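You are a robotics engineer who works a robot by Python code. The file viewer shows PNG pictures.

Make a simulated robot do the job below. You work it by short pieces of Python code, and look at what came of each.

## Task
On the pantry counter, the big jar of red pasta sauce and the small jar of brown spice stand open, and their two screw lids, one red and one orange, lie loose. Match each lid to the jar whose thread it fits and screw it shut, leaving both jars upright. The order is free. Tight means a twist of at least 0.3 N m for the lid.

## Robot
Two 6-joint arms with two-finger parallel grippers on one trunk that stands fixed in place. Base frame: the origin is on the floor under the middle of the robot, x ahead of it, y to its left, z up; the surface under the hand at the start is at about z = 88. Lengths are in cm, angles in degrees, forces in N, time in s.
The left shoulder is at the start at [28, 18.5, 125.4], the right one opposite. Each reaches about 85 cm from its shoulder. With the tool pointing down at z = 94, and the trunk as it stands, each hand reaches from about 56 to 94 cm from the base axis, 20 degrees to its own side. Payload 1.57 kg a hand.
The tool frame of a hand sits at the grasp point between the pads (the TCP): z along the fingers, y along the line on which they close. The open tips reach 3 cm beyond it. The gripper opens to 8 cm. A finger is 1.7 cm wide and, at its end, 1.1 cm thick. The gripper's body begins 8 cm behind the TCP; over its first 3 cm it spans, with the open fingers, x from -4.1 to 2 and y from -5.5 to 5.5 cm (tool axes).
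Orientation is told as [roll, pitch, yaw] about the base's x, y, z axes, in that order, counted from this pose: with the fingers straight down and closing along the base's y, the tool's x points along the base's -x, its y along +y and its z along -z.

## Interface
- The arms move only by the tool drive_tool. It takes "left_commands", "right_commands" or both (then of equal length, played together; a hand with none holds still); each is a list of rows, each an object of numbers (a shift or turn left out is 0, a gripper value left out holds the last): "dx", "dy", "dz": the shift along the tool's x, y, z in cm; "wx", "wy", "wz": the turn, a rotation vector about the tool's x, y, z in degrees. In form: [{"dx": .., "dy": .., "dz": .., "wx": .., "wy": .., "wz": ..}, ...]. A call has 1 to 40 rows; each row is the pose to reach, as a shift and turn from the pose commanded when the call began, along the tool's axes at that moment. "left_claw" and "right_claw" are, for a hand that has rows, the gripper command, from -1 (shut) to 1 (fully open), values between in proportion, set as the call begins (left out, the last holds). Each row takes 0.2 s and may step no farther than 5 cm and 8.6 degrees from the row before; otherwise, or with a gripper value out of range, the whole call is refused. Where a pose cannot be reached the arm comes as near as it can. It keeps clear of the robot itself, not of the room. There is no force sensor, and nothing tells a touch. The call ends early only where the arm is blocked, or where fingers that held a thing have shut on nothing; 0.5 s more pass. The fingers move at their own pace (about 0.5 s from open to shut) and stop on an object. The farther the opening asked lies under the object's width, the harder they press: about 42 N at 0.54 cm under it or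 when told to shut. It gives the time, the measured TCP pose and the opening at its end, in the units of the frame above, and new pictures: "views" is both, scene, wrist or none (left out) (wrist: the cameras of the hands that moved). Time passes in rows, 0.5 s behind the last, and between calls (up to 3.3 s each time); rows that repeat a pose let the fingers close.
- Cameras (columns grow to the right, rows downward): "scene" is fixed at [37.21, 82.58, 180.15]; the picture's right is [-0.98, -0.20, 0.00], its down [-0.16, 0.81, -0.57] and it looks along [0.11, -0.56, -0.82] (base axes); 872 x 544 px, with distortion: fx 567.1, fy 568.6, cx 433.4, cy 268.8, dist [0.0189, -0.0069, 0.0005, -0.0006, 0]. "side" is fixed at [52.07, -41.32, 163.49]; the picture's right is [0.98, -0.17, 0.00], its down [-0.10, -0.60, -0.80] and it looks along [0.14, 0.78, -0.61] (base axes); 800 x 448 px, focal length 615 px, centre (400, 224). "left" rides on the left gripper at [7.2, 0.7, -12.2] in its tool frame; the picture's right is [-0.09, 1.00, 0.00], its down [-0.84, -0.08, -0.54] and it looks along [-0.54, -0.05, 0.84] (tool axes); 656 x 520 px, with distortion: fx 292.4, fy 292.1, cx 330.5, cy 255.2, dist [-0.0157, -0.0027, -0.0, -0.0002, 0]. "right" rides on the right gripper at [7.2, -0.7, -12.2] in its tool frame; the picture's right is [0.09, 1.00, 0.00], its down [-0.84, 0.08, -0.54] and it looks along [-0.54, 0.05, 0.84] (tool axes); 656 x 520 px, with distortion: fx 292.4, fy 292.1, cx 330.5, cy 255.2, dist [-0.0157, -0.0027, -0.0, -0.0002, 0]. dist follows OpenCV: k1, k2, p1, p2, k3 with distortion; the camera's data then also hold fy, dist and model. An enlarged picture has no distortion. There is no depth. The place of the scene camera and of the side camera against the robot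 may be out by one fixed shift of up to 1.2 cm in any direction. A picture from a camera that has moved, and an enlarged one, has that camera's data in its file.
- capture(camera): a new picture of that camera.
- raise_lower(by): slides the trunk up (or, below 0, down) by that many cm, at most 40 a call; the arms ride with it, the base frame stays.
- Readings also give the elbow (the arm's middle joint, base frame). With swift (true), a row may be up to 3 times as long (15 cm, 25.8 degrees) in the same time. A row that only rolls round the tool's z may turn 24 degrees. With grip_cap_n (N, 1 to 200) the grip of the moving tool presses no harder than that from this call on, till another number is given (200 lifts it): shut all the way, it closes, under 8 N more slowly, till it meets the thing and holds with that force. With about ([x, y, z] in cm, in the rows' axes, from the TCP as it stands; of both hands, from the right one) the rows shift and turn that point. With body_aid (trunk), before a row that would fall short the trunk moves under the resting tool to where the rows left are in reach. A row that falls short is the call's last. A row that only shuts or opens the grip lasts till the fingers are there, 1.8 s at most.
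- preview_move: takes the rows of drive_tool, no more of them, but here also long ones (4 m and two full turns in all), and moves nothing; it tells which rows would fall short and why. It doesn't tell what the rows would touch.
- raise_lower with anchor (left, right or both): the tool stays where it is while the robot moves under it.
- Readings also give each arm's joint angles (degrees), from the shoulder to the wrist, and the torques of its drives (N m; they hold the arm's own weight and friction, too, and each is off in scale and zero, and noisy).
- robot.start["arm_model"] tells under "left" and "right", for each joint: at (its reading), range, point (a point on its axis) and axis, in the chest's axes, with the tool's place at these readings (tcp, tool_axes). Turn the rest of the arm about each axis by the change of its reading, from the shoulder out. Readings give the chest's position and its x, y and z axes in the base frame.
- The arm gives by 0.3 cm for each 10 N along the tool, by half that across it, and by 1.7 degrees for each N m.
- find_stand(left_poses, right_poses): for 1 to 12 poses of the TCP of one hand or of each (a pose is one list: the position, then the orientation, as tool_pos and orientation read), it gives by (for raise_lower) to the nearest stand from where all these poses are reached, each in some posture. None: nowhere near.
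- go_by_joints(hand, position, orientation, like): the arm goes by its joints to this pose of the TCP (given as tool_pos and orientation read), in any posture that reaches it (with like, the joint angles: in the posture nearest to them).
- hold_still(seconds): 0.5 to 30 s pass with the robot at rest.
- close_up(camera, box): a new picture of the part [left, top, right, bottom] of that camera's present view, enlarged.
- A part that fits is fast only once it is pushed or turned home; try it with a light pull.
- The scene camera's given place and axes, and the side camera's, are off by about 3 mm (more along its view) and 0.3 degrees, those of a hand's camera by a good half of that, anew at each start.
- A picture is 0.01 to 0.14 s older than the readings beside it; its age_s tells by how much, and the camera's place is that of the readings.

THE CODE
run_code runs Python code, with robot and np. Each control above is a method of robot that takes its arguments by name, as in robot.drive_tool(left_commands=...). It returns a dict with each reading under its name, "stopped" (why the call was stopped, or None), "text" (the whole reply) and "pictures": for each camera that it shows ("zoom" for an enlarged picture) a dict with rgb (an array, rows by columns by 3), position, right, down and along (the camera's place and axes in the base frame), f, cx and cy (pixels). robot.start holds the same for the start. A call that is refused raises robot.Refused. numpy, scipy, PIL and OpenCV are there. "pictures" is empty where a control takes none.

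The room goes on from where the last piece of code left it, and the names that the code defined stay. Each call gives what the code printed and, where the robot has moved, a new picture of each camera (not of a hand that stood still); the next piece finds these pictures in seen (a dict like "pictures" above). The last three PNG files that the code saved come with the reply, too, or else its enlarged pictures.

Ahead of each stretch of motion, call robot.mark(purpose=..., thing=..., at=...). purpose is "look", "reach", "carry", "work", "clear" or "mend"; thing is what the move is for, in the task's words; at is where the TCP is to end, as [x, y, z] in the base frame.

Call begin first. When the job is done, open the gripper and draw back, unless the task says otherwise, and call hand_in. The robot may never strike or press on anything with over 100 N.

Request:
begin()

```text
The code runs in /workdir/runs/start0.
time_s: 0.0
left_tool_pos: [32.24, 45.94, 127.82]
left_orientation: [0.0, 0.1, 0.0]
left_finger_gap: 8.01
left_joint angles: [81.0, -7.0, 0.0, 120.0, 0.0, 67.0, -81.0]
left_joint torques: [-0.04, -4.73, -0.28, -4.94, -0.01, -0.09, 0.02]
left_elbow: [27.8, 17.94, 158.3]
right_tool_pos: [60.68, 4.59, 123.25]
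right_orientation: [0.0, 0.0, 0.0]
right_finger_gap: 7.98
right_joint angles: [-35.3, 16.2, 0.0, 101.2, 0.0, 62.6, 35.3]
right_joint torques: [-0.06, -10.49, -0.47, -5.4, 0.02, 0.15, 0.08]
right_elbow: [38.35, -11.35, 155.76]
trunk travel left (down, up): [-84.9, 14.1]
chest position: [28.02, 0.07, 125.33]
chest axes: [[1.0, 0.0004, -0.0001], [-0.0004, 1.0, -0.0001], [0.0001, 0.0001, 1.0]]
at 0 s; pictures: scene, right, left, side
```

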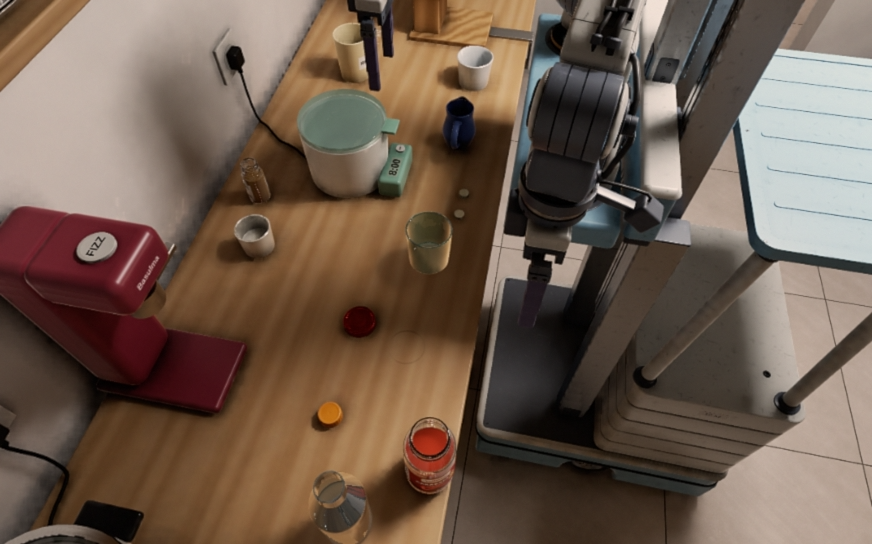

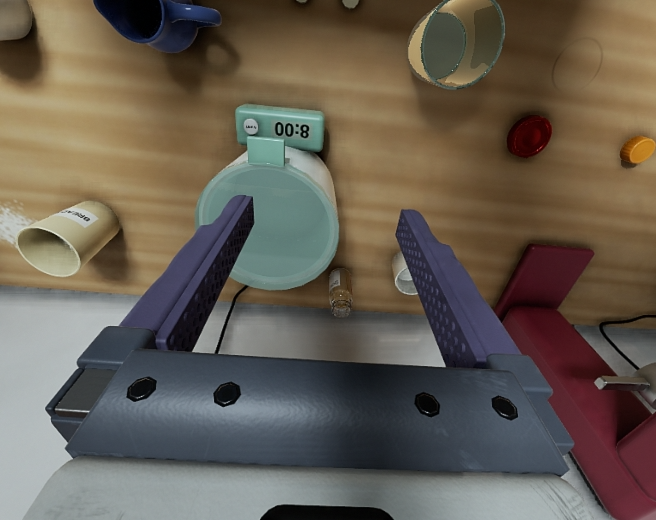

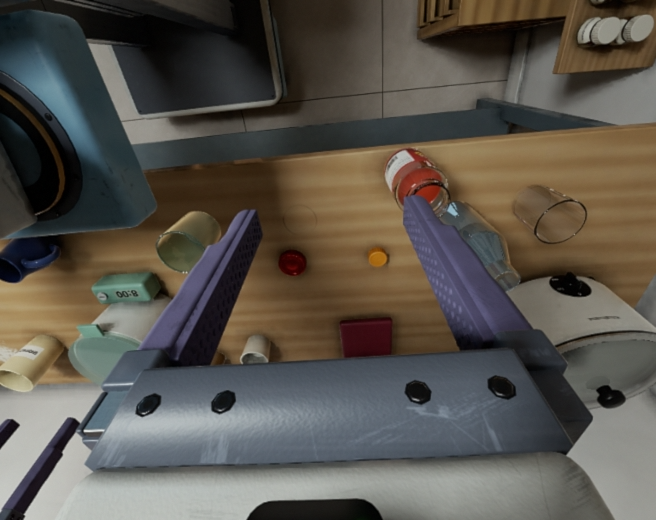

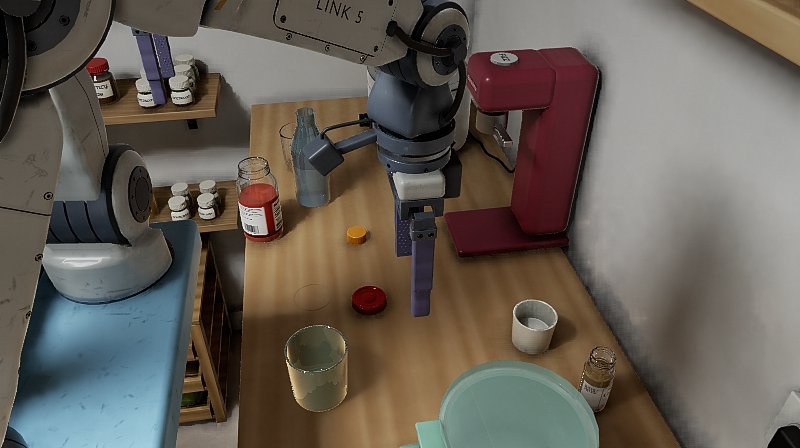

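```python
import json
print(robot.start.keys())
print(json.dumps(robot.start["arm_model"], default=str))
for k,v in robot.start["pictures"].items():
    print(k,{a:b for a,b in v.items() if a!='rgb'})
from PIL import Image
Z={}
def zoom(name,cam,box):
    r=robot.close_up(camera=cam,box=box)
    p=r['pictures']['zoom']; Z[name]=p
    Image.fromarray(p['rgb']).save(name+'.png')
    print(name,p['rgb'].shape,{a:b for a,b in p.items() if a!='rgb'})
    return p
zoom('sc_big','scene',[380,400,500,510])
zoom('sc_lids','scene',[290,295,410,440])
zoom('sc_small','scene',[210,145,300,215])
```

```text
dict_keys(['stopped', 'text', 'time_s', 'left_tool_pos', 'left_orientation', 'left_finger_gap', 'left_joint angles', 'left_joint torques', 'left_elbow', 'right_tool_pos', 'right_orientation', 'right_finger_gap', 'right_joint angles', 'right_joint torques', 'right_elbow', 'trunk travel left (down, up)', 'chest position', 'chest axes', 'pictures', 'arm_model'])
{"left": {"at": [81.02, -6.99, 0.0, 120.0, -0.01, 67.0, -81.0], "range": [[-112.0, 112.0], [-18.0, 155.0], [0.0, 0.0], [2.0, 147.0], [-164.0, 164.0], [-115.0, 115.0], [-172.0, 172.0]], "point": [[-0.01, 18.49, -9.99], [-0.01, 18.49, 0.01], [-0.2, 17.31, 9.8], [-0.08, 18.02, 33.06], [1.47, 27.87, 32.68], [4.32, 45.89, 24.94], [4.32, 45.89, 17.94]], "axis": [[-0.0001, -0.0001, 1.0], [-0.9878, 0.156, -0.0001], [0.0, 0.0, 0.0], [-0.9878, 0.156, -0.0001], [-0.1436, -0.9092, 0.3908], [-0.9877, 0.156, 0.0], [0.0001, 0.0001, 1.0]], "slides": [false, false, false, false, false, false, false], "tcp": [4.32, 45.88, 2.44], "tool_axes": [[-1.0, -0.0004, 0.0001], [-0.0004, 1.0, -0.0001], [-0.0001, -0.0001, -1.0]]}, "right": {"at": [-35.31, 16.2, 0.0, 101.22, -0.01, 62.57, 35.28], "range": [[-112.0, 112.0], [-18.0, 155.0], [0.0, 0.0], [2.0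, 147.0], [-164.0, 164.0], [-115.0, 115.0], [-172.0, 172.0]], "point": [[-0.01, -18.51, -9.99], [-0.01, -18.51, 0.01], [2.24, -16.92, 9.48], [10.25, -11.24, 30.58], [18.34, -5.51, 29.43], [32.7, 4.66, 20.31], [32.7, 4.66, 13.31]], "axis": [[0.0001, 0.0001, -1.0], [-0.5779, 0.8161, 0.0], [0.0, 0.0, 0.0], [-0.5779, 0.8161, 0.0], [0.7244, 0.513, -0.4605], [-0.578, 0.816, -0.0001], [0.0001, 0.0, -1.0]], "slides": [false, false, false, false, false, false, false], "tcp": [32.7, 4.66, -2.19], "tool_axes": [[-1.0, -0.0005, -0.0001], [-0.0005, 1.0, 0.0], [0.0001, 0.0, -1.0]]}}
scene {'position': array([ 37.21,  82.58, 180.15]), 'right': array([-0.9799, -0.1995,  0.    ]), 'down': array([-0.1642,  0.8063, -0.5683]), 'along': array([ 0.1134, -0.5568, -0.8229]), 'f': 567.1, 'cx': 433.4, 'cy': 268.8, 'fy': 568.6, 'dist': array([ 0.0189, -0.0069,  0.0005, -0.0006,  0.    ]), 'model': 'radial', 'age_s': 0.063}
right {'position': array([ 53.58,   3.97, 135.34]), 'right': array([-9.290e-02,  9.957e-01,  4.000e-04]), 'down': array([0.8371, 0.0779, 0.5415]), 'along': array([ 0.5391,  0.0506, -0.8407]), 'f': 292.4, 'cx': 330.5, 'cy': 255.2, 'fy': 292.1, 'dist': array([-0.0157, -0.0027, -0.    , -0.0002,  0.    ]), 'model': 'radial', 'age_s': 0.02}
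left {'position': array([ 25.15,  46.55, 139.95]), 'right': array([ 9.070e-02,  9.959e-01, -4.000e-04]), 'down': array([ 0.8372, -0.076 ,  0.5418]), 'along': array([ 0.5395, -0.0495, -0.8406]), 'f': 292.4, 'cx': 330.5, 'cy': 255.2, 'fy': 292.1, 'dist': array([-0.0157, -0.0027, -0.    , -0.0002,  0.    ]), 'model': 'radial', 'age_s': 0.043}
side {'position': array([ 52.07, -41.32, 163.49]), 'right': array([ 0.9849, -0.1733,  0.    ]), 'down': array([-0.105 , -0.5968, -0.7955]), 'along': array([ 0.1379,  0.7834, -0.606 ]), 'f': 615.4, 'cx': 400.0, 'cy': 224.0, 'age_s': 0.059}
sc_big (545, 872, 3) {'position': array([ 37.21,  82.58, 180.15]), 'right': array([-0.9799, -0.1995,  0.    ]), 'down': array([-0.1642,  0.8063, -0.5683]), 'along': array([ 0.1134, -0.5568, -0.8229]), 'f': 2834.6, 'cx': 402.6, 'cy': -652.9, 'age_s': 0.063}
sc_lids (545, 872, 3) {'position': array([ 37.21,  82.58, 180.15]), 'right': array([-0.9799, -0.1995,  0.    ]), 'down': array([-0.1642,  0.8063, -0.5683]), 'along': array([ 0.1134, -0.5568, -0.8229]), 'f': 2141.9, 'cx': 750.3, 'cy': -98.7, 'age_s': 0.063}
sc_small (545, 872, 3) {'position': array([ 37.21,  82.58, 180.15]), 'right': array([-0.9799, -0.1995,  0.    ]), 'down': array([-0.1642,  0.8063, -0.5683]), 'along': array([ 0.1134, -0.5568, -0.8229]), 'f': 4433.2, 'cx': 1826.3, 'cy': 963.2, 'age_s': 0.063}
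at 0 s; pictures: sc_big.png, sc_lids.png, sc_small.png
```

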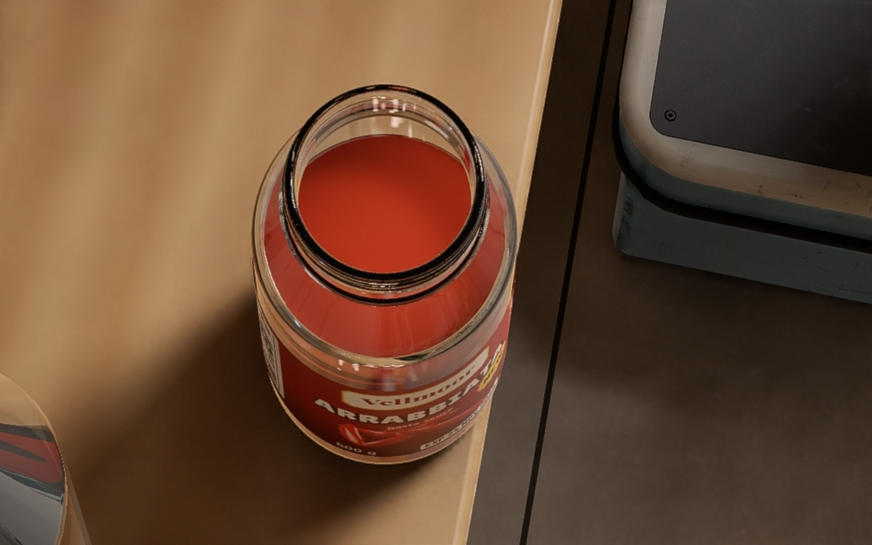

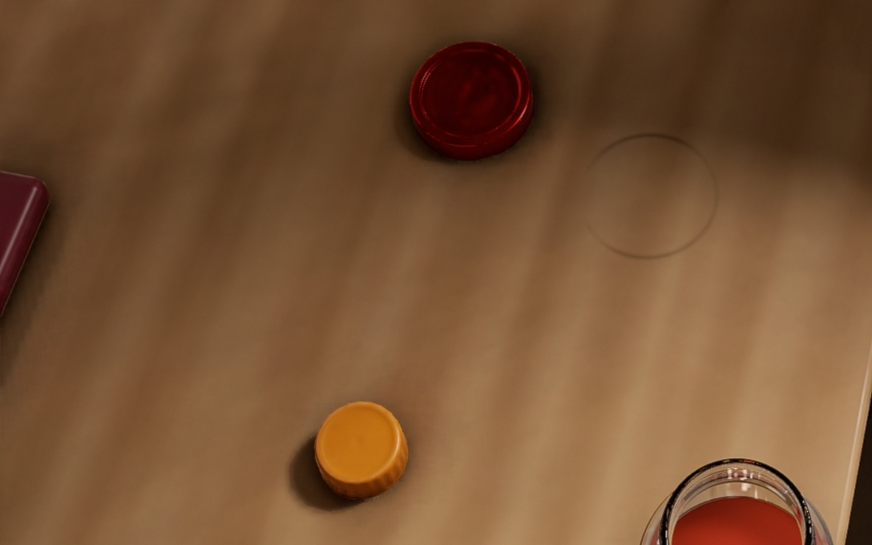

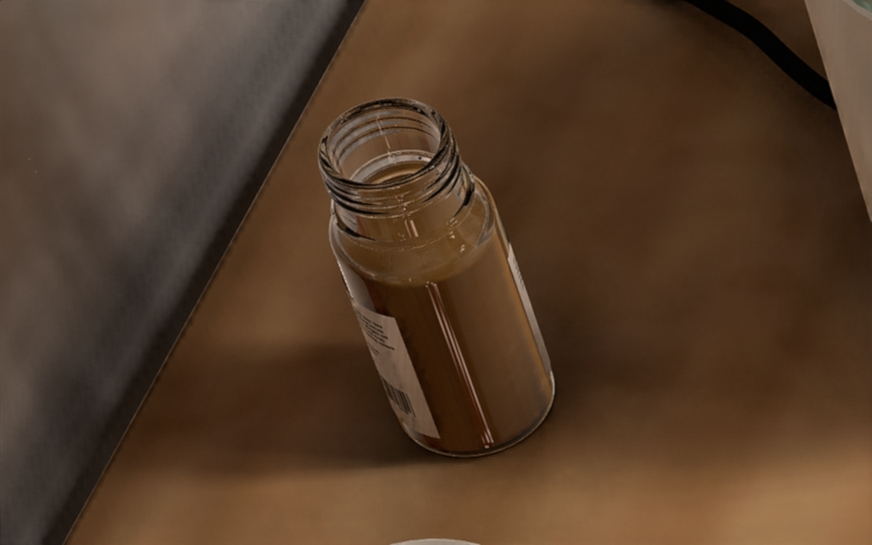

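```python
zoom('si_big','side',[200,145,330,250])
zoom('si_lids','side',[320,218,410,325])
zoom('si_small','side',[550,335,650,420])
```

```text
si_big (448, 800, 3) {'position': array([ 52.07, -41.32, 163.49]), 'right': array([ 0.9849, -0.1733,  0.    ]), 'down': array([-0.105 , -0.5968, -0.7955]), 'along': array([ 0.1379,  0.7834, -0.606 ]), 'f': 2625.9, 'cx': 976.0, 'cy': 337.1, 'age_s': 0.059}
si_lids (448, 800, 3) {'position': array([ 52.07, -41.32, 163.49]), 'right': array([ 0.9849, -0.1733,  0.    ]), 'down': array([-0.105 , -0.5968, -0.7955]), 'along': array([ 0.1379,  0.7834, -0.606 ]), 'f': 2576.8, 'cx': 546.5, 'cy': 25.1, 'age_s': 0.059}
si_small (448, 800, 3) {'position': array([ 52.07, -41.32, 163.49]), 'right': array([ 0.9849, -0.1733,  0.    ]), 'down': array([-0.105 , -0.5968, -0.7955]), 'along': array([ 0.1379,  0.7834, -0.606 ]), 'f': 3243.7, 'cx': -654.1, 'cy': -585.0, 'age_s': 0.059}
at 0 s; pictures: si_big.png, si_lids.png, si_small.png
```

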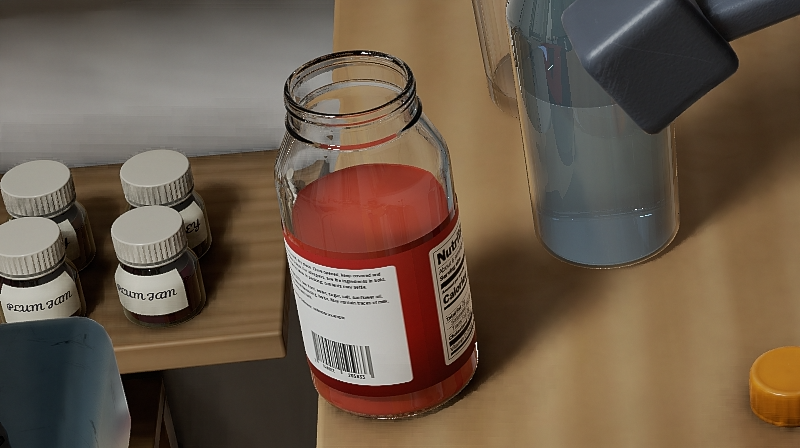

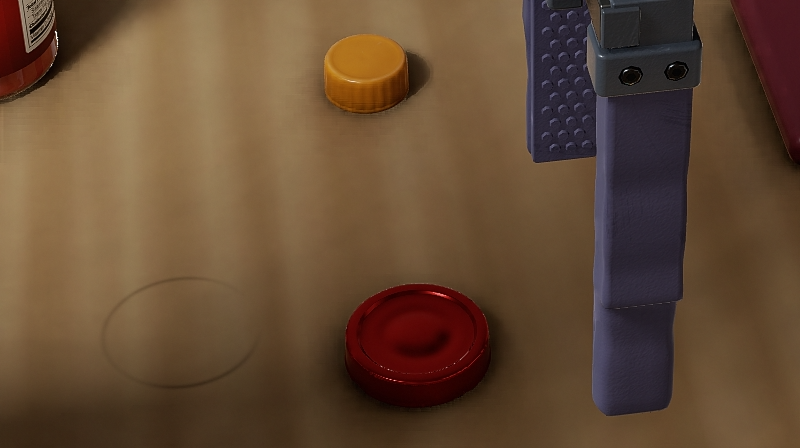

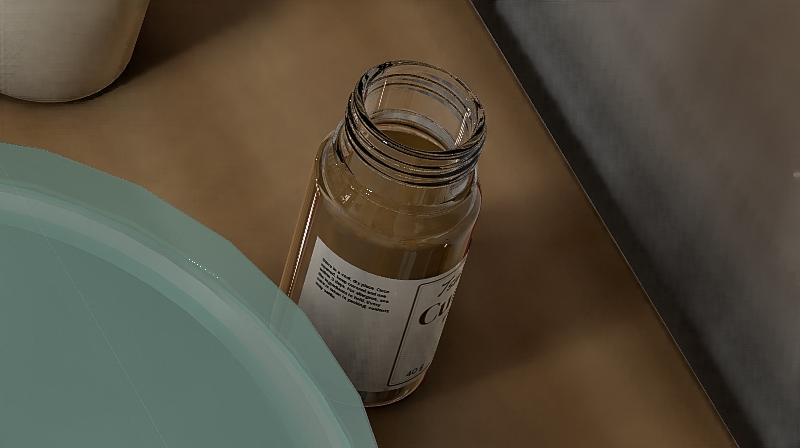

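```python
zoom('l_big','left',[360,135,480,235])
zoom('l_lids','left',[265,215,405,305])
zoom('r_small','right',[295,250,395,335])
```

```text
l_big (521, 656, 3) {'position': array([ 25.15,  46.55, 139.95]), 'right': array([ 9.070e-02,  9.959e-01, -4.000e-04]), 'down': array([ 0.8372, -0.076 ,  0.5418]), 'along': array([ 0.5395, -0.0495, -0.8406]), 'f': 1508.0, 'cx': -136.7, 'cy': 625.0, 'age_s': 0.043}
l_lids (521, 656, 3) {'position': array([ 25.15,  46.55, 139.95]), 'right': array([ 9.070e-02,  9.959e-01, -4.000e-04]), 'down': array([ 0.8372, -0.076 ,  0.5418]), 'along': array([ 0.5395, -0.0495, -0.8406]), 'f': 1368.1, 'cx': 306.9, 'cy': 237.9, 'age_s': 0.043}
r_small (521, 656, 3) {'position': array([ 53.58,   3.97, 135.34]), 'right': array([-9.290e-02,  9.957e-01,  4.000e-04]), 'down': array([0.8371, 0.0779, 0.5415]), 'along': array([ 0.5391,  0.0506, -0.8407]), 'f': 1787.6, 'cx': 239.0, 'cy': 31.6, 'age_s': 0.02}
at 0 s; pictures: l_big.png, l_lids.png, r_small.png
```

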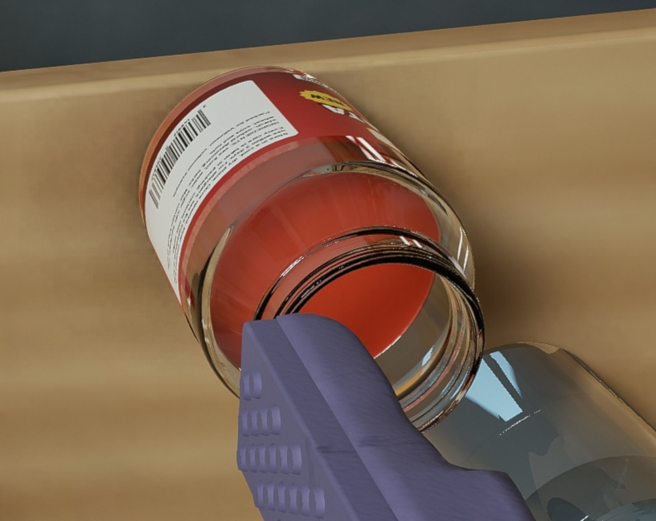

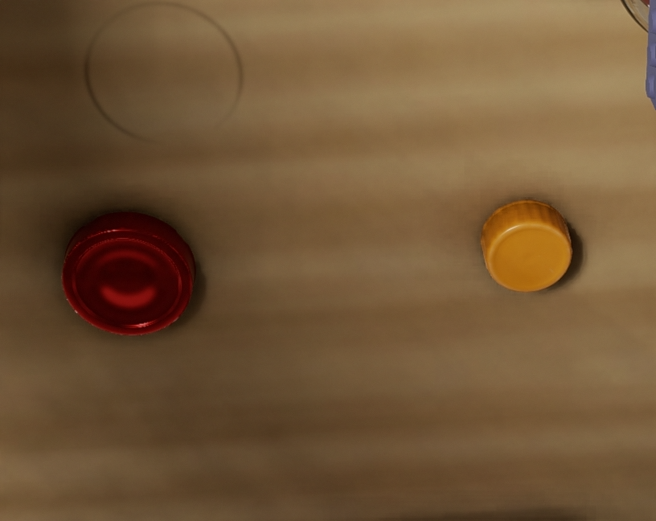

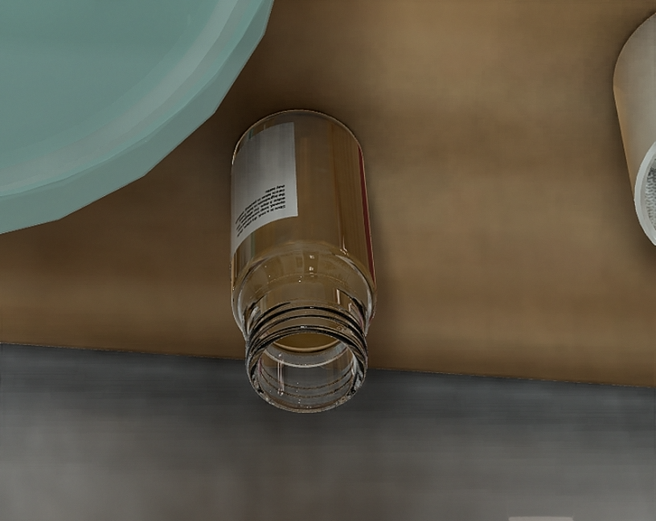

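```python
import cv2
def ray(p,u,v):
    x=(u-p['cx'])/p['f']; y=(v-p['cy'])/p.get('fy',p['f'])
    if 'dist' in p:
        K=np.array([[p['f'],0,p['cx']],[0,p.get('fy',p['f']),p['cy']],[0,0,1]])
        x,y=cv2.undistortPoints(np.array([[[u,v]]],float),K,np.array(p['dist']))[0,0]
    d=np.array(p['along'])+x*np.array(p['right'])+y*np.array(p['down'])
    return np.array(p['position'],float),d/np.linalg.norm(d)
def onz(p,u,v,z):
    o,d=ray(p,u,v); return o+d*(z-o[2])/d[2]
def proj(p,X):
    X=np.atleast_2d(np.array(X,float))-p['position']
    c=np.stack([X@p['right'],X@p['down'],X@p['along']],1)
    x=c[:,0]/c[:,2]; y=c[:,1]/c[:,2]
    if 'dist' in p:
        k1,k2,p1,p2,k3=p['dist']; r2=x*x+y*y; rad=1+k1*r2+k2*r2*r2+k3*r2**3
        x,y=x*rad+2*p1*x*y+p2*(r2+2*x*x), y*rad+p1*(r2+2*y*y)+2*p2*x*y
    return np.stack([p['cx']+p['f']*x,p['cy']+p.get('fy',p['f'])*y],1)
def tri(obs):
    A=np.zeros((3,3));b=np.zeros(3);rs=[]
    for p,u,v in obs:
        o,d=ray(p,u,v);M=np.eye(3)-np.outer(d,d);A+=M;b+=M@o;rs.append((o,M))
    X=np.linalg.solve(A,b)
    return X.round(2),[round(float(np.linalg.norm(M@(X-o))),2) for o,M in rs]
S=robot.start['pictures']
print('big mouth',tri([(Z['sc_big'],385,184),(Z['si_big'],350,84),(Z['l_big'],383,340)]))
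print('big mouth2',tri([(Z['sc_big'],385,184),(Z['si_big'],350,84)]))
print('red top',tri([(Z['sc_lids'],471,94),(Z['si_lids'],417,333),(Z['l_lids'],128,283)]))
print('red top2',tri([(Z['sc_lids'],471,94),(Z['si_lids'],417,333)]))
print('or top',tri([(Z['sc_lids'],359,442),(Z['si_lids'],366,59),(Z['l_lids'],529,258)]))
print('or top2',tri([(Z['sc_lids'],359,442),(Z['si_lids'],366,59)]))
print('small mouth',tri([(Z['sc_small'],384,144),(Z['si_small'],420,110),(Z['r_small'],307,370)]))
print('small mouth2',tri([(Z['sc_small'],384,144),(Z['si_small'],420,110)]))
print('ring',tri([(Z['sc_lids'],651,196),(Z['si_lids'],181,332),(Z['l_lids'],164,72),(S['right'],577,65)]))
print('ring2',tri([(Z['sc_lids'],651,196),(Z['si_lids'],181,332)]))
print('ring3',tri([(Z['l_lids'],164,72),(S['right'],577,65)]))
zoom('r_lids','right',[490,20,656,185])
```

```text
big mouth (array([ 42.06,  58.36, 103.47]), [0.72, 0.27, 0.9])
big mouth2 (array([ 42.49,  58.11, 103.86]), [0.19, 0.19])
red top (array([60.22, 35.1 , 88.99]), [0.62, 0.16, 0.56])
red top2 (array([60.4 , 34.99, 89.37]), [0.31, 0.31])
or top (array([60.21, 53.15, 89.41]), [0.61, 0.12, 0.59])
or top2 (array([60.41, 52.95, 89.79]), [0.26, 0.26])
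small mouth (array([89.64,  9.31, 97.68]), [0.6, 0.16, 0.48])
small mouth2 (array([89.76,  9.34, 97.94]), [0.36, 0.36])
ring (array([50.31, 38.06, 87.85]), [0.86, 0.25, 0.5, 0.65])
ring2 (array([50.82, 37.98, 88.14]), [0.3, 0.3])
ring3 (array([49.76, 38.15, 87.62]), [0.14, 0.14])
r_lids (521, 656, 3) {'position': array([ 53.58,   3.97, 135.34]), 'right': array([-9.290e-02,  9.957e-01,  4.000e-04]), 'down': array([0.8371, 0.0779, 0.5415]), 'along': array([ 0.5391,  0.0506, -0.8407]), 'f': 867.0, 'cx': -388.6, 'cy': 730.5, 'age_s': 0.02}
at 0 s; pictures: r_lids.png
```

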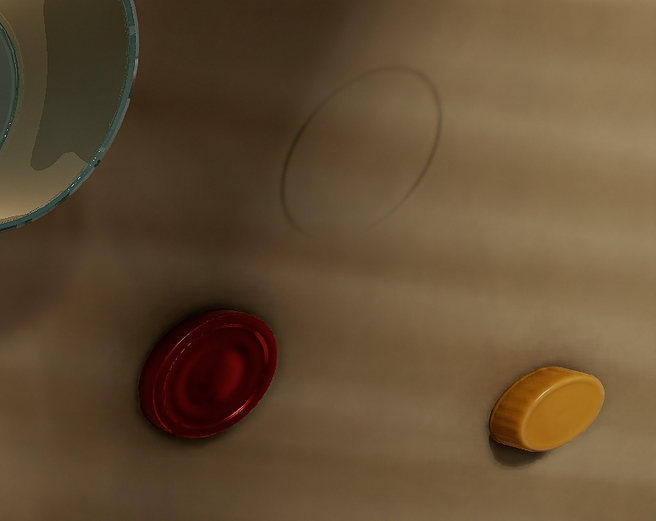

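```python
def topview(p,z,x0=25,x1=105,y0=-35,y1=95,s=8):
    xs=np.arange(x1,x0,-1/s); ys=np.arange(y1,y0,-1/s)
    X,Y=np.meshgrid(xs,ys,indexing='ij')
    uv=proj(p,np.stack([X.ravel(),Y.ravel(),np.full(X.size,z)],1)).astype(np.float32)
    im=cv2.remap(p['rgb'],uv[:,0].reshape(X.shape),uv[:,1].reshape(X.shape),cv2.INTER_CUBIC)
    im=np.ascontiguousarray(im)
    for x in range(int(np.ceil(x0/10))*10,x1,10):
        r=int((x1-x)*s); cv2.line(im,(0,r),(im.shape[1],r),(255,255,255),1); cv2.putText(im,'x%d'%x,(2,r-2),0,0.45,(0,255,255),1)
    for y in range(int(np.ceil(y0/10))*10,y1,10):
        c=int((y1-y)*s); cv2.line(im,(c,0),(c,im.shape[0]),(255,255,255),1); cv2.putText(im,'y%d'%y,(c+2,12),0,0.45,(0,255,255),1)
    return im
for k in ['scene','side','right']:
    Image.fromarray(topview(S[k],88 if k!='right' else 87.7)).save('top_%s.png'%k)
```

```text
at 0 s; pictures: top_scene.png, top_side.png, top_right.png
```

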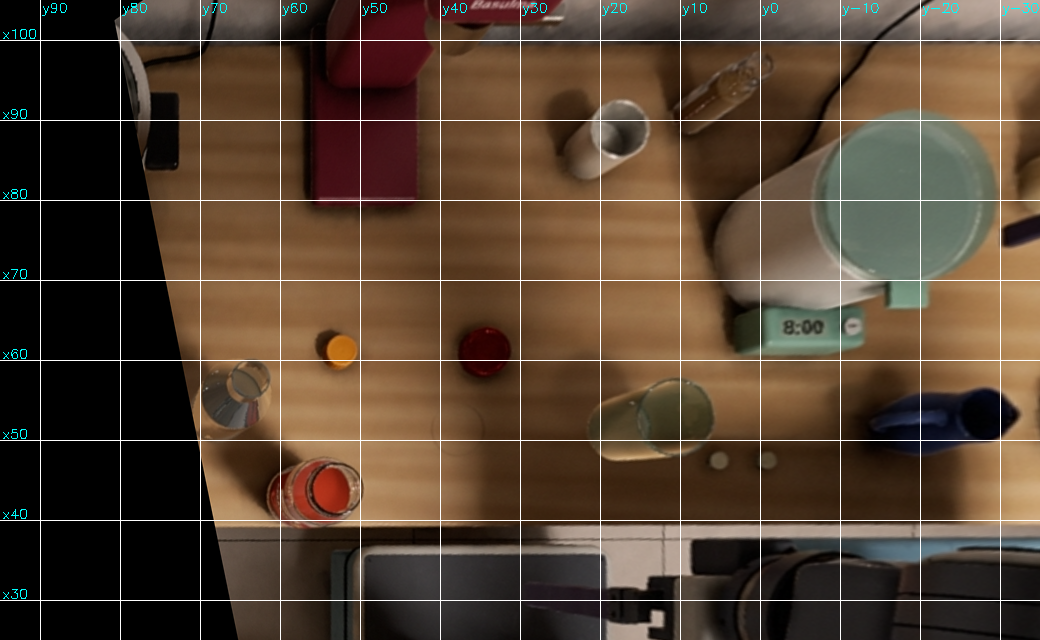

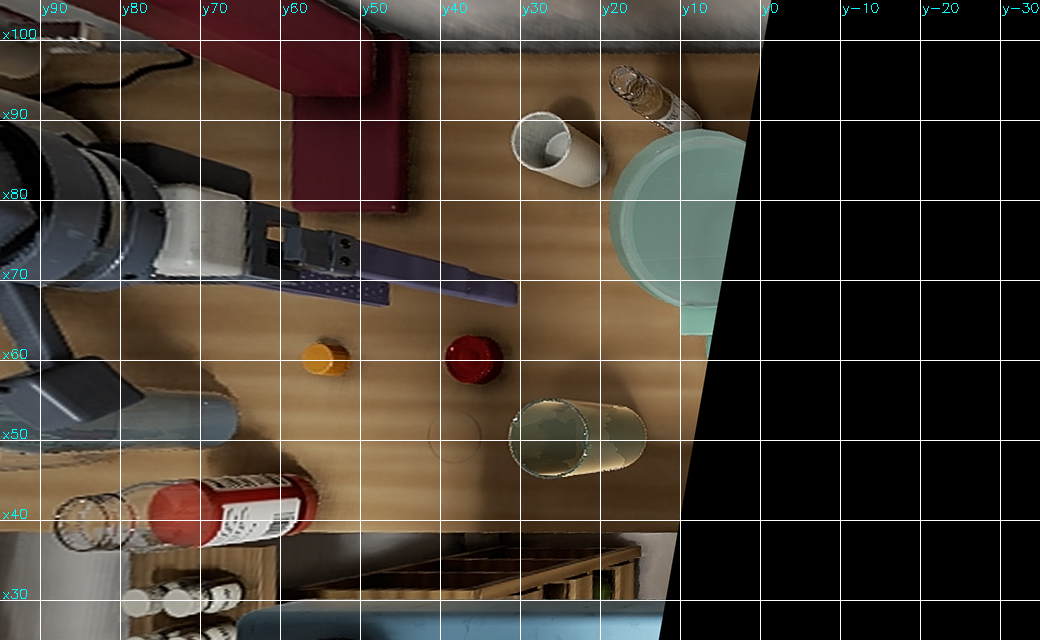

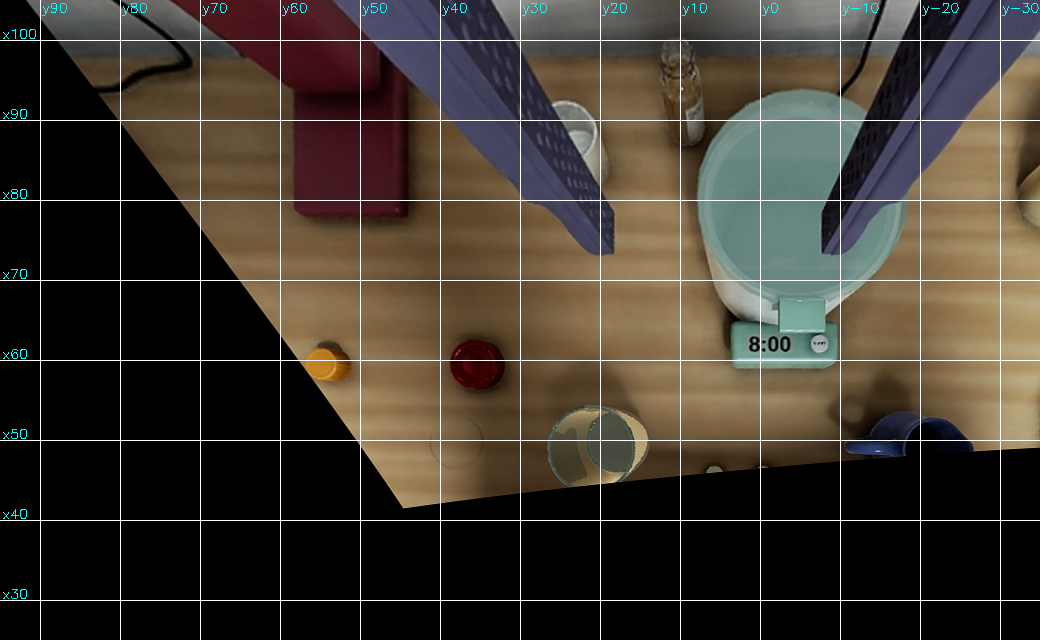

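```python
def zoom(name,cam,box,save=True):
    r=robot.close_up(camera=cam,box=[float(b) for b in box])
    p=r['pictures']['zoom']; Z[name]=p
    if save: Image.fromarray(p['rgb']).save(name+'.png')
    return p
def grid(name,p=None,crop=None,sc=2,step=20,gam=1.0,out=None,circles=(),pts=()):
    p=p or Z[name]; im=p['rgb']
    if gam!=1: im=(255*(im/255.)**gam).astype(np.uint8)
    l,t,r,b=crop or (0,0,im.shape[1],im.shape[0])
    im=cv2.resize(np.ascontiguousarray(im[t:b,l:r]),None,fx=sc,fy=sc,interpolation=cv2.INTER_CUBIC)
    f=lambda u,v:((u-l+0.5)*sc-0.5,(v-t+0.5)*sc-0.5)
    if step:
        for u in range((l//step+1)*step,r,step):
            for v in range((t//step+1)*step,b,step):
                a,c=f(u,v); cv2.circle(im,(int(round(a)),int(round(c))),1,(0,255,255),-1)
            if (u//step)%2==0: cv2.putText(im,str(u),(int(f(u,0)[0])-12,12),0,0.4,(0,255,255),1)
        for v in range((t//step+1)*step,b,step):
            if (v//step)%2==0: cv2.putText(im,str(v),(0,int(f(0,v)[1])+4),0,0.4,(0,255,255),1)
    for c in circles:
        a=np.linspace(0,2*np.pi,48,endpoint=False)
        for u,v in proj(p,np.stack([c[0]+c[3]*np.cos(a),c[1]+c[3]*np.sin(a),np.full(48,c[2])],1)):
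            a_,c_=f(u,v); cv2.circle(im,(int(round(a_)),int(round(c_))),1,(0,255,0),-1)
    for X in pts:
        a_,c_=f(*proj(p,X)[0]); cv2.drawMarker(im,(int(round(a_)),int(round(c_))),(255,0,255),0,9,1)
    Image.fromarray(im).save((out or name+'_g')+'.png')
grid('sc_big',crop=(220,60,560,490),sc=2.5)
grid('si_big',crop=(240,30,520,440),sc=2.5)
grid('l_big',crop=(110,40,520,460),sc=2.5)
```

```text
at 0 s; pictures: sc_big_g.png, si_big_g.png, l_big_g.png
```

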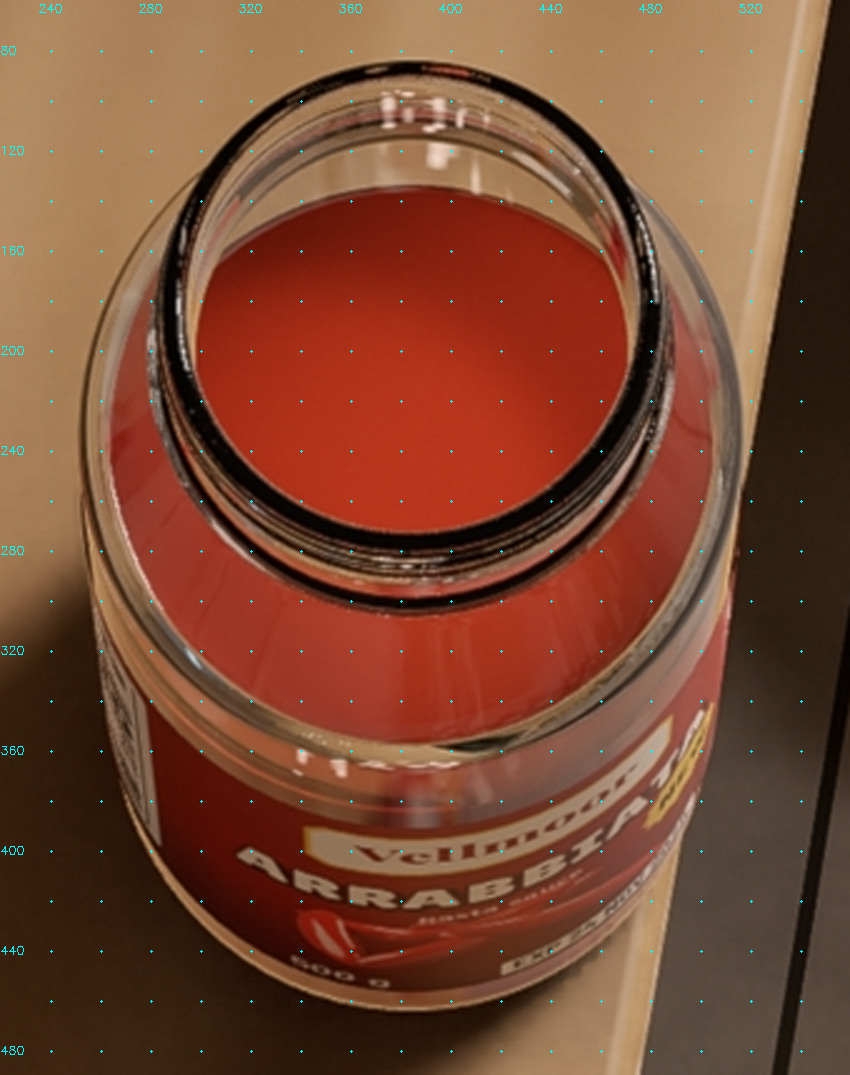

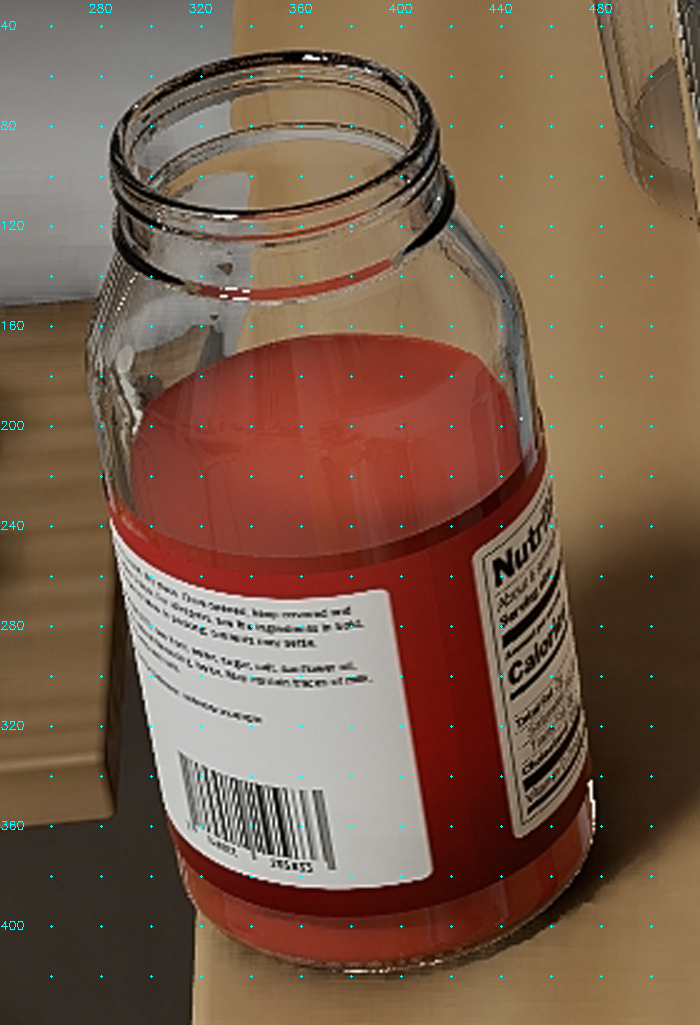

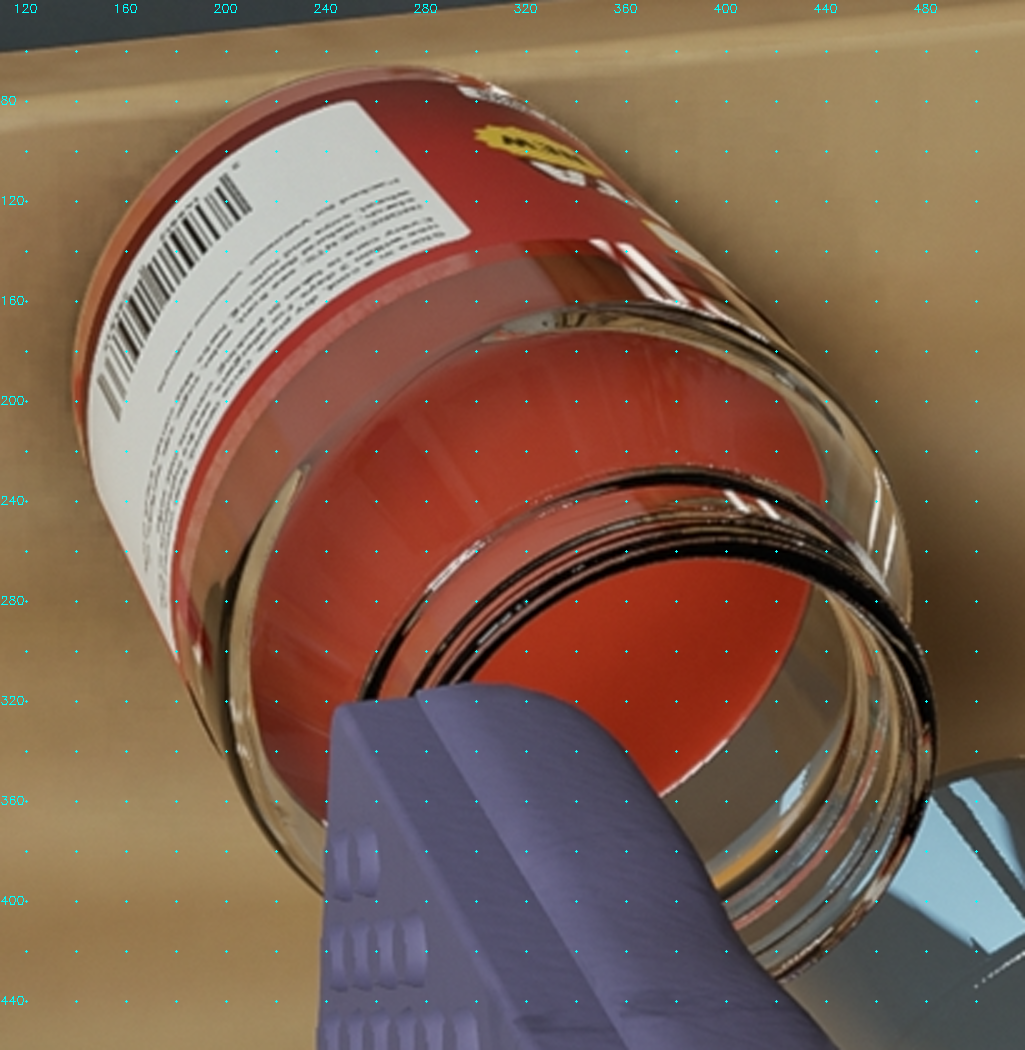

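```python
grid('sc_small',crop=(290,80,580,470),sc=2.5,gam=0.7,step=0)
grid('si_small',crop=(260,40,520,420),sc=2.5,gam=0.7,step=0)
grid('r_small',crop=(200,90,410,430),sc=3,gam=0.7,step=0)
```

```text
at 0 s; pictures: sc_small_g.png, si_small_g.png, r_small_g.png
```

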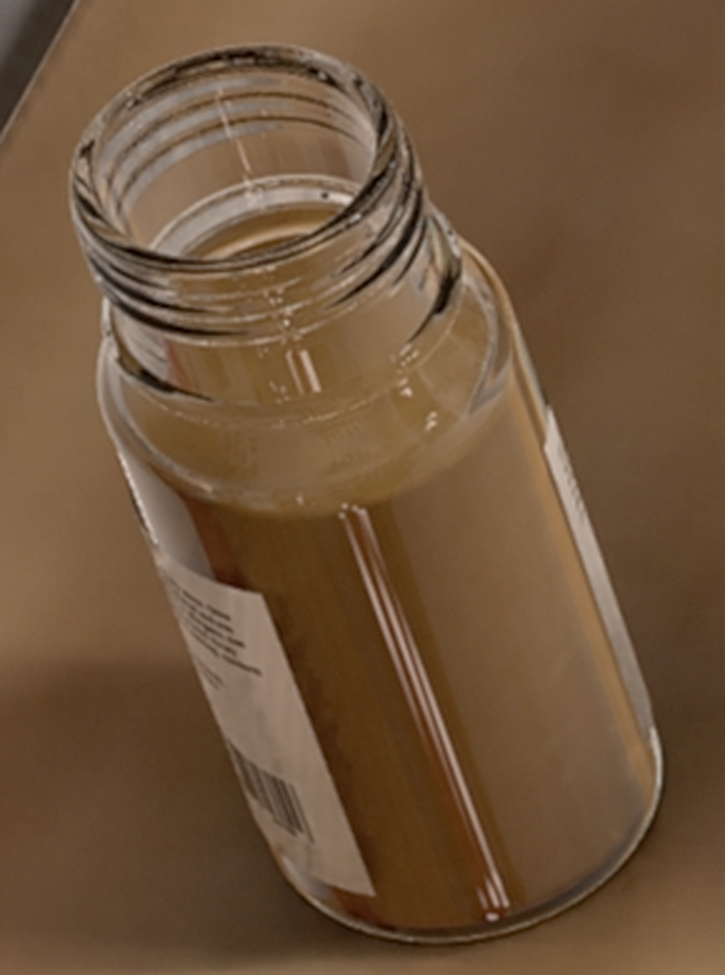

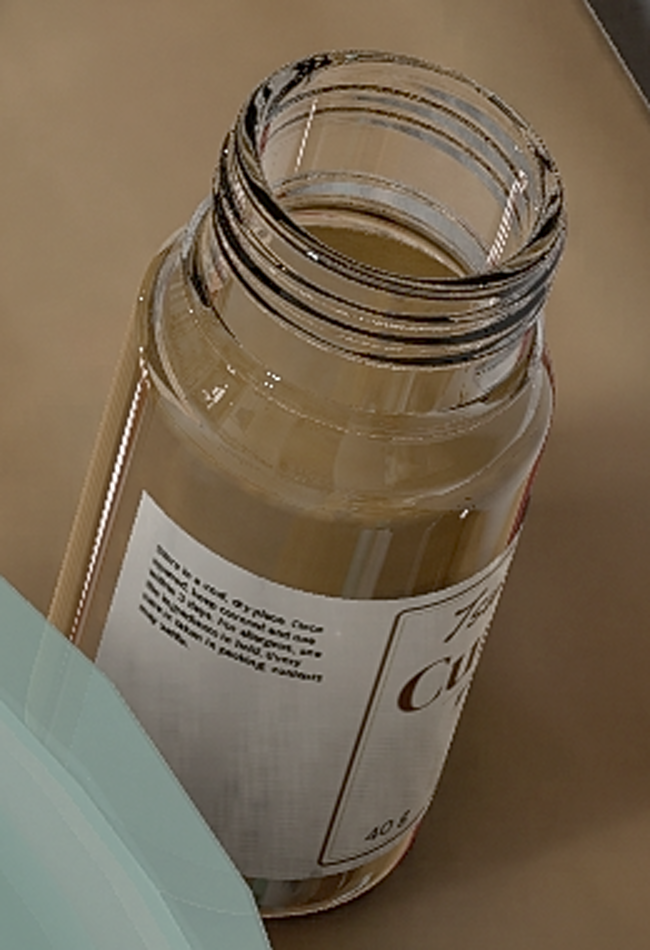

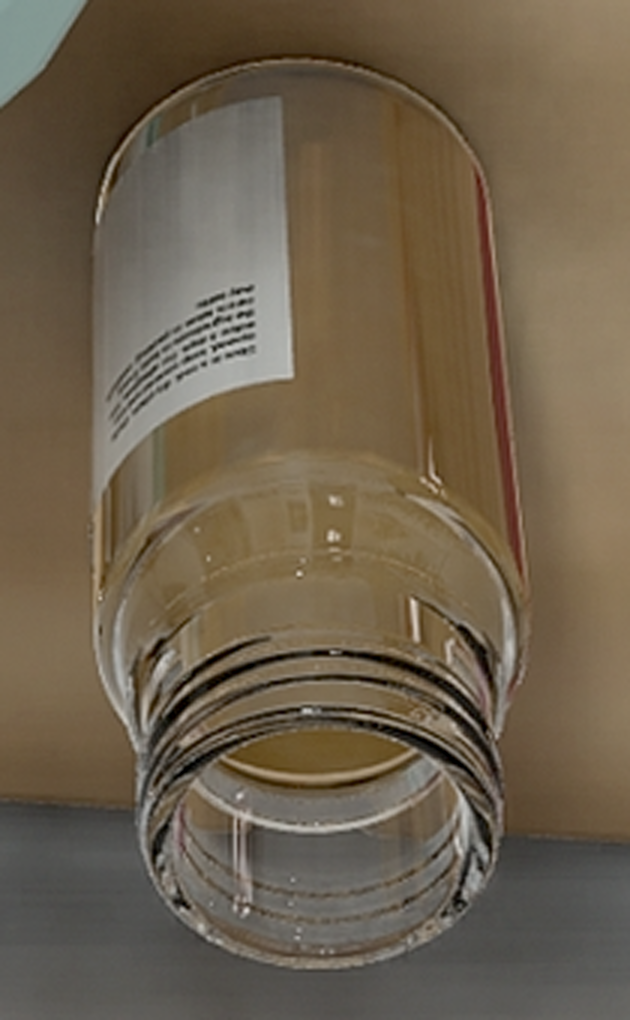

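```python
from scipy.optimize import least_squares
from scipy.spatial.transform import Rotation as Rot
def unc(pts,l,t,sc): return (np.array(pts,float)+0.5)/sc-0.5+[l,t]
def rays(p,pts): return np.array([ray(p,u,v)[1] for u,v in pts])
def lidmask(p,col,seed):
    im=cv2.GaussianBlur(p['rgb'],(0,0),0.8).astype(float)+2
    if col=='red': m=(im[...,1]/im[...,0]<0.42)
    else: m=(im[...,2]/im[...,0]<0.26)&(im[...,0]>70)&(im[...,1]/im[...,0]<0.8)
    m=cv2.morphologyEx(m.astype(np.uint8),cv2.MORPH_OPEN,np.ones((5,5),np.uint8))
    n,lab=cv2.connectedComponents(m); m=(lab==lab[seed[1],seed[0]]).astype(np.uint8)
    c=max(cv2.findContours(m,cv2.RETR_EXTERNAL,cv2.CHAIN_APPROX_NONE)[0],key=len)
    m2=np.zeros_like(m); cv2.fillConvexPoly(m2,cv2.convexHull(c),1)
    c=max(cv2.findContours(m2,cv2.RETR_EXTERNAL,cv2.CHAIN_APPROX_NONE)[0],key=len)[:,0]
    return c[np.linspace(0,len(c)-1,24,endpoint=False).astype(int)].astype(float)
L={}
tiles=[]
for nm,cam,sr,so in [('sc_lids','scene',(471,94),(359,442)),('si_lids','side',(417,333),(366,59)),('l_lids','left',(128,270),(529,258)),('r_lids','right',(215,375),(560,410))]:
    for col,sd in (('red',sr),('or',so)):
        c=lidmask(Z[nm],col,sd); L[(cam,col)]=(Z[nm],c)
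        im=Z[nm]['rgb'].copy()
        for u,v in c: cv2.circle(im,(int(u),int(v)),1,(0,255,0),-1)
        im=np.pad(im,((100,100),(100,100),(0,0)))
        tiles.append(im[sd[1]:sd[1]+200,sd[0]:sd[0]+200])
Image.fromarray(cv2.resize(np.vstack([np.hstack(tiles[0::2]),np.hstack(tiles[1::2])]),None,fx=1.5,fy=1.5)).save('m.png')
def circ_res(o,D,x,y,z,r):
    P=o+D*((z-o[2])/D[:,2])[:,None]; return np.hypot(P[:,0]-x,P[:,1]-y)-r
def cyl_res(o,D,x,y,z0,z1,r):
    A=(o+D*((z0-o[2])/D[:,2])[:,None])[:,:2]-[x,y];B=(o+D*((z1-o[2])/D[:,2])[:,None])[:,:2]-[x,y]
    t=np.clip(-(A*(B-A)).sum(1)/((B-A)**2).sum(1),0,1)
    return np.linalg.norm(A+t[:,None]*(B-A),axis=1)-r
OB=[]
def add(cam,nm,kind,pts): OB.append((cam,np.array(Z[nm]['position']),kind,rays(Z[nm],pts)))
add('scene','sc_big','brim',unc([(412,68),(300,97),(215,172),(172,290),(185,390),(240,478),(330,530),(412,541),(500,527),(580,470),(635,380),(648,290),(610,178),(530,100)],220,60,2.5))
add('side','si_big','brim',unc([(300,56),(200,72),(135,115),(116,158),(150,198),(240,215),(340,200),(410,160),(430,112),(395,72)],240,30,2.5))
add('left','l_big','brim',unc([(460,675),(530,610),(620,563),(720,548),(810,565),(885,622),(922,710),(915,800),(870,895),(790,972)],110,40,2.5))
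add('scene','sc_big','bbody',unc([(80,500),(90,600),(102,720),(744,500),(733,600),(718,720),(160,880),(280,980),(410,1012),(560,972),(660,878)],220,60,2.5))
add('side','si_big','bbody',unc([(88,400),(110,530),(143,700),(172,840),(532,350),(552,480),(580,690),(260,950),(380,972),(500,945)],240,30,2.5))
add('left','l_big','bbody',unc([(98,500),(175,655),(225,765),(600,150),(700,250),(800,355),(72,380),(120,215),(240,105),(380,64)],110,40,2.5))
add('scene','sc_small','srim',unc([(265,52),(170,73),(100,128),(80,185),(115,245),(200,268),(300,248),(370,195),(388,135),(345,72)],290,80,2.5))
add('side','si_small','srim',unc([(355,57),(285,78),(245,140),(275,215),(350,267),(450,287),(525,262),(555,200),(520,122),(440,72)],260,40,2.5))
add('right','r_small','srim',unc([(320,720),(220,748),(158,825),(175,900),(240,948),(320,962),(410,943),(470,890),(482,820),(420,748)],200,90,3))
add('scene','sc_small','sbody',unc([(115,465),(190,650),(262,830),(535,370),(600,555),(650,700),(330,915),(460,945),(590,900)],290,80,2.5))
add('side','si_small','sbody',unc([(125,325),(90,460),(55,600),(545,450),(490,635),(430,820),(300,918),(370,895)],260,40,2.5))
add('right','r_small','sbody',unc([(93,260),(91,420),(90,580),(492,220),(510,400),(527,570),(150,110),(280,57),(410,90)],200,90,3))
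for (cam,col),(p,c) in L.items(): OB.append((cam,np.array(p['position']),col,rays(p,c)))
add('scene','sc_lids','ring',[(650,134),(610,147),(700,157),(717,195),(700,237),(648,258),(607,247)])
add('side','si_lids','ring',[(190,277),(135,293),(102,338),(122,373),(175,387),(230,373),(240,293)])
add('left','l_lids','ring',[(160,3),(110,21),(86,70),(105,118),(140,137),(242,75),(220,28)])
add('right','r_lids','ring',[(397,66),(340,91),(295,143),(282,190),(295,227),(440,115),(428,77),(420,175)])
cams=['scene','side','left','right']
def resid(v,detail=False):
    zt,bx,by,bz,br,bR,sx,sy,sz,sr,sR,rx,ry,rh,rr,ox,oy,oh,orr,gx,gy,gr=v[:22]
    C=v[22:].reshape(4,6); out=[]
    for cam,o,kind,D in OB:
        c=C[cams.index(cam)]; o=o+c[:3]; D=Rot.from_rotvec(np.radians(c[3:])).apply(D)
        if kind=='brim': r=circ_res(o,D,bx,by,bz,br)
        elif kind=='srim': r=circ_res(o,D,sx,sy,sz,sr)
        elif kind=='ring': r=circ_res(o,D,gx,gy,zt,gr)
        elif kind=='bbody': r=cyl_res(o,D,bx,by,zt+0.4,zt+13,bR)
        elif kind=='sbody': r=cyl_res(o,D,sx,sy,zt+0.2,zt+8,sR)
        elif kind=='red': r=cyl_res(o,D,rx,ry,zt,zt+rh,rr)
        elif kind=='or': r=cyl_res(o,D,ox,oy,zt,zt+oh,orr)
        if detail: print(cam,kind,round(r.mean(),3),round(r.std(),3))
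        out.append(r/0.06)
    out.append((C/np.array([[.8,.8,.8,.3,.3,.3]]*2+[[.2,.2,.25,.2,.2,.2]]*2)).ravel())
    return np.concatenate(out)
v0=np.r_[87.7,41.5,58.4,103.3,2.6,3.7,89.3,9.3,97.6,1.7,2.1,59.7,35.2,1.2,3,59.7,53.2,1.8,2,49.8,38.1,3.2,np.zeros(24)]
sol=least_squares(resid,v0,loss='soft_l1'); v=sol.x
sd=np.sqrt(np.diag(np.linalg.inv(sol.jac.T@sol.jac)))
for n,a,b in zip('zt,bx,by,bz,br,bR,sx,sy,sz,sr,sR,rx,ry,rh,rr,ox,oy,oh,orr,gx,gy,gr'.split(','),v,sd): print(n,round(a,2),round(b,2))
CC=dict(zip(cams,v[22:].reshape(4,6))); print({k:x.round(2) for k,x in CC.items()}); _=resid(v,True)
```

```text
zt 88.16 0.36
bx 41.56 0.17
by 58.03 0.27
bz 103.89 0.29
br 2.6 0.02
bR 3.83 0.03
sx 88.7 0.33
sy 9.38 0.22
sz 98.07 0.32
sr 1.55 0.01
sR 2.18 0.02
rx 59.47 0.2
ry 34.97 0.2
rh 1.18 0.03
rr 2.99 0.02
ox 59.41 0.21
oy 52.96 0.25
oh 1.58 0.04
orr 1.89 0.02
gx 49.96 0.18
gy 38.0 0.2
gr 3.25 0.02
{'scene': array([-0.83,  0.06, -0.12, -0.08,  0.24, -0.08]), 'side': array([-0.42,  0.02, -0.41,  0.18, -0.11,  0.23]), 'left': array([ 0.01, -0.12,  0.16, -0.1 , -0.11, -0.12]), 'right': array([ 0.05,  0.11, -0.09,  0.17, -0.05, -0.02])}
scene brim -0.008 0.016
side brim 0.022 0.041
left brim -0.005 0.02
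scene bbody 0.004 0.037
side bbody 0.012 0.07
left bbody -0.016 0.054
scene srim 0.005 0.012
side srim 0.001 0.012
right srim -0.007 0.016
scene sbody 0.004 0.029
side sbody -0.002 0.026
right sbody -0.004 0.018
scene red 0.01 0.033
scene or -0.005 0.052
side red -0.004 0.028
side or -0.022 0.069
left red -0.003 0.031
left or 0.01 0.045
right red -0.003 0.026
right or -0.015 0.065
scene ring 0.008 0.038
side ring 0.014 0.041
left ring 0.001 0.051
right ring -0.011 0.065
at 0 s; pictures: m.png
```

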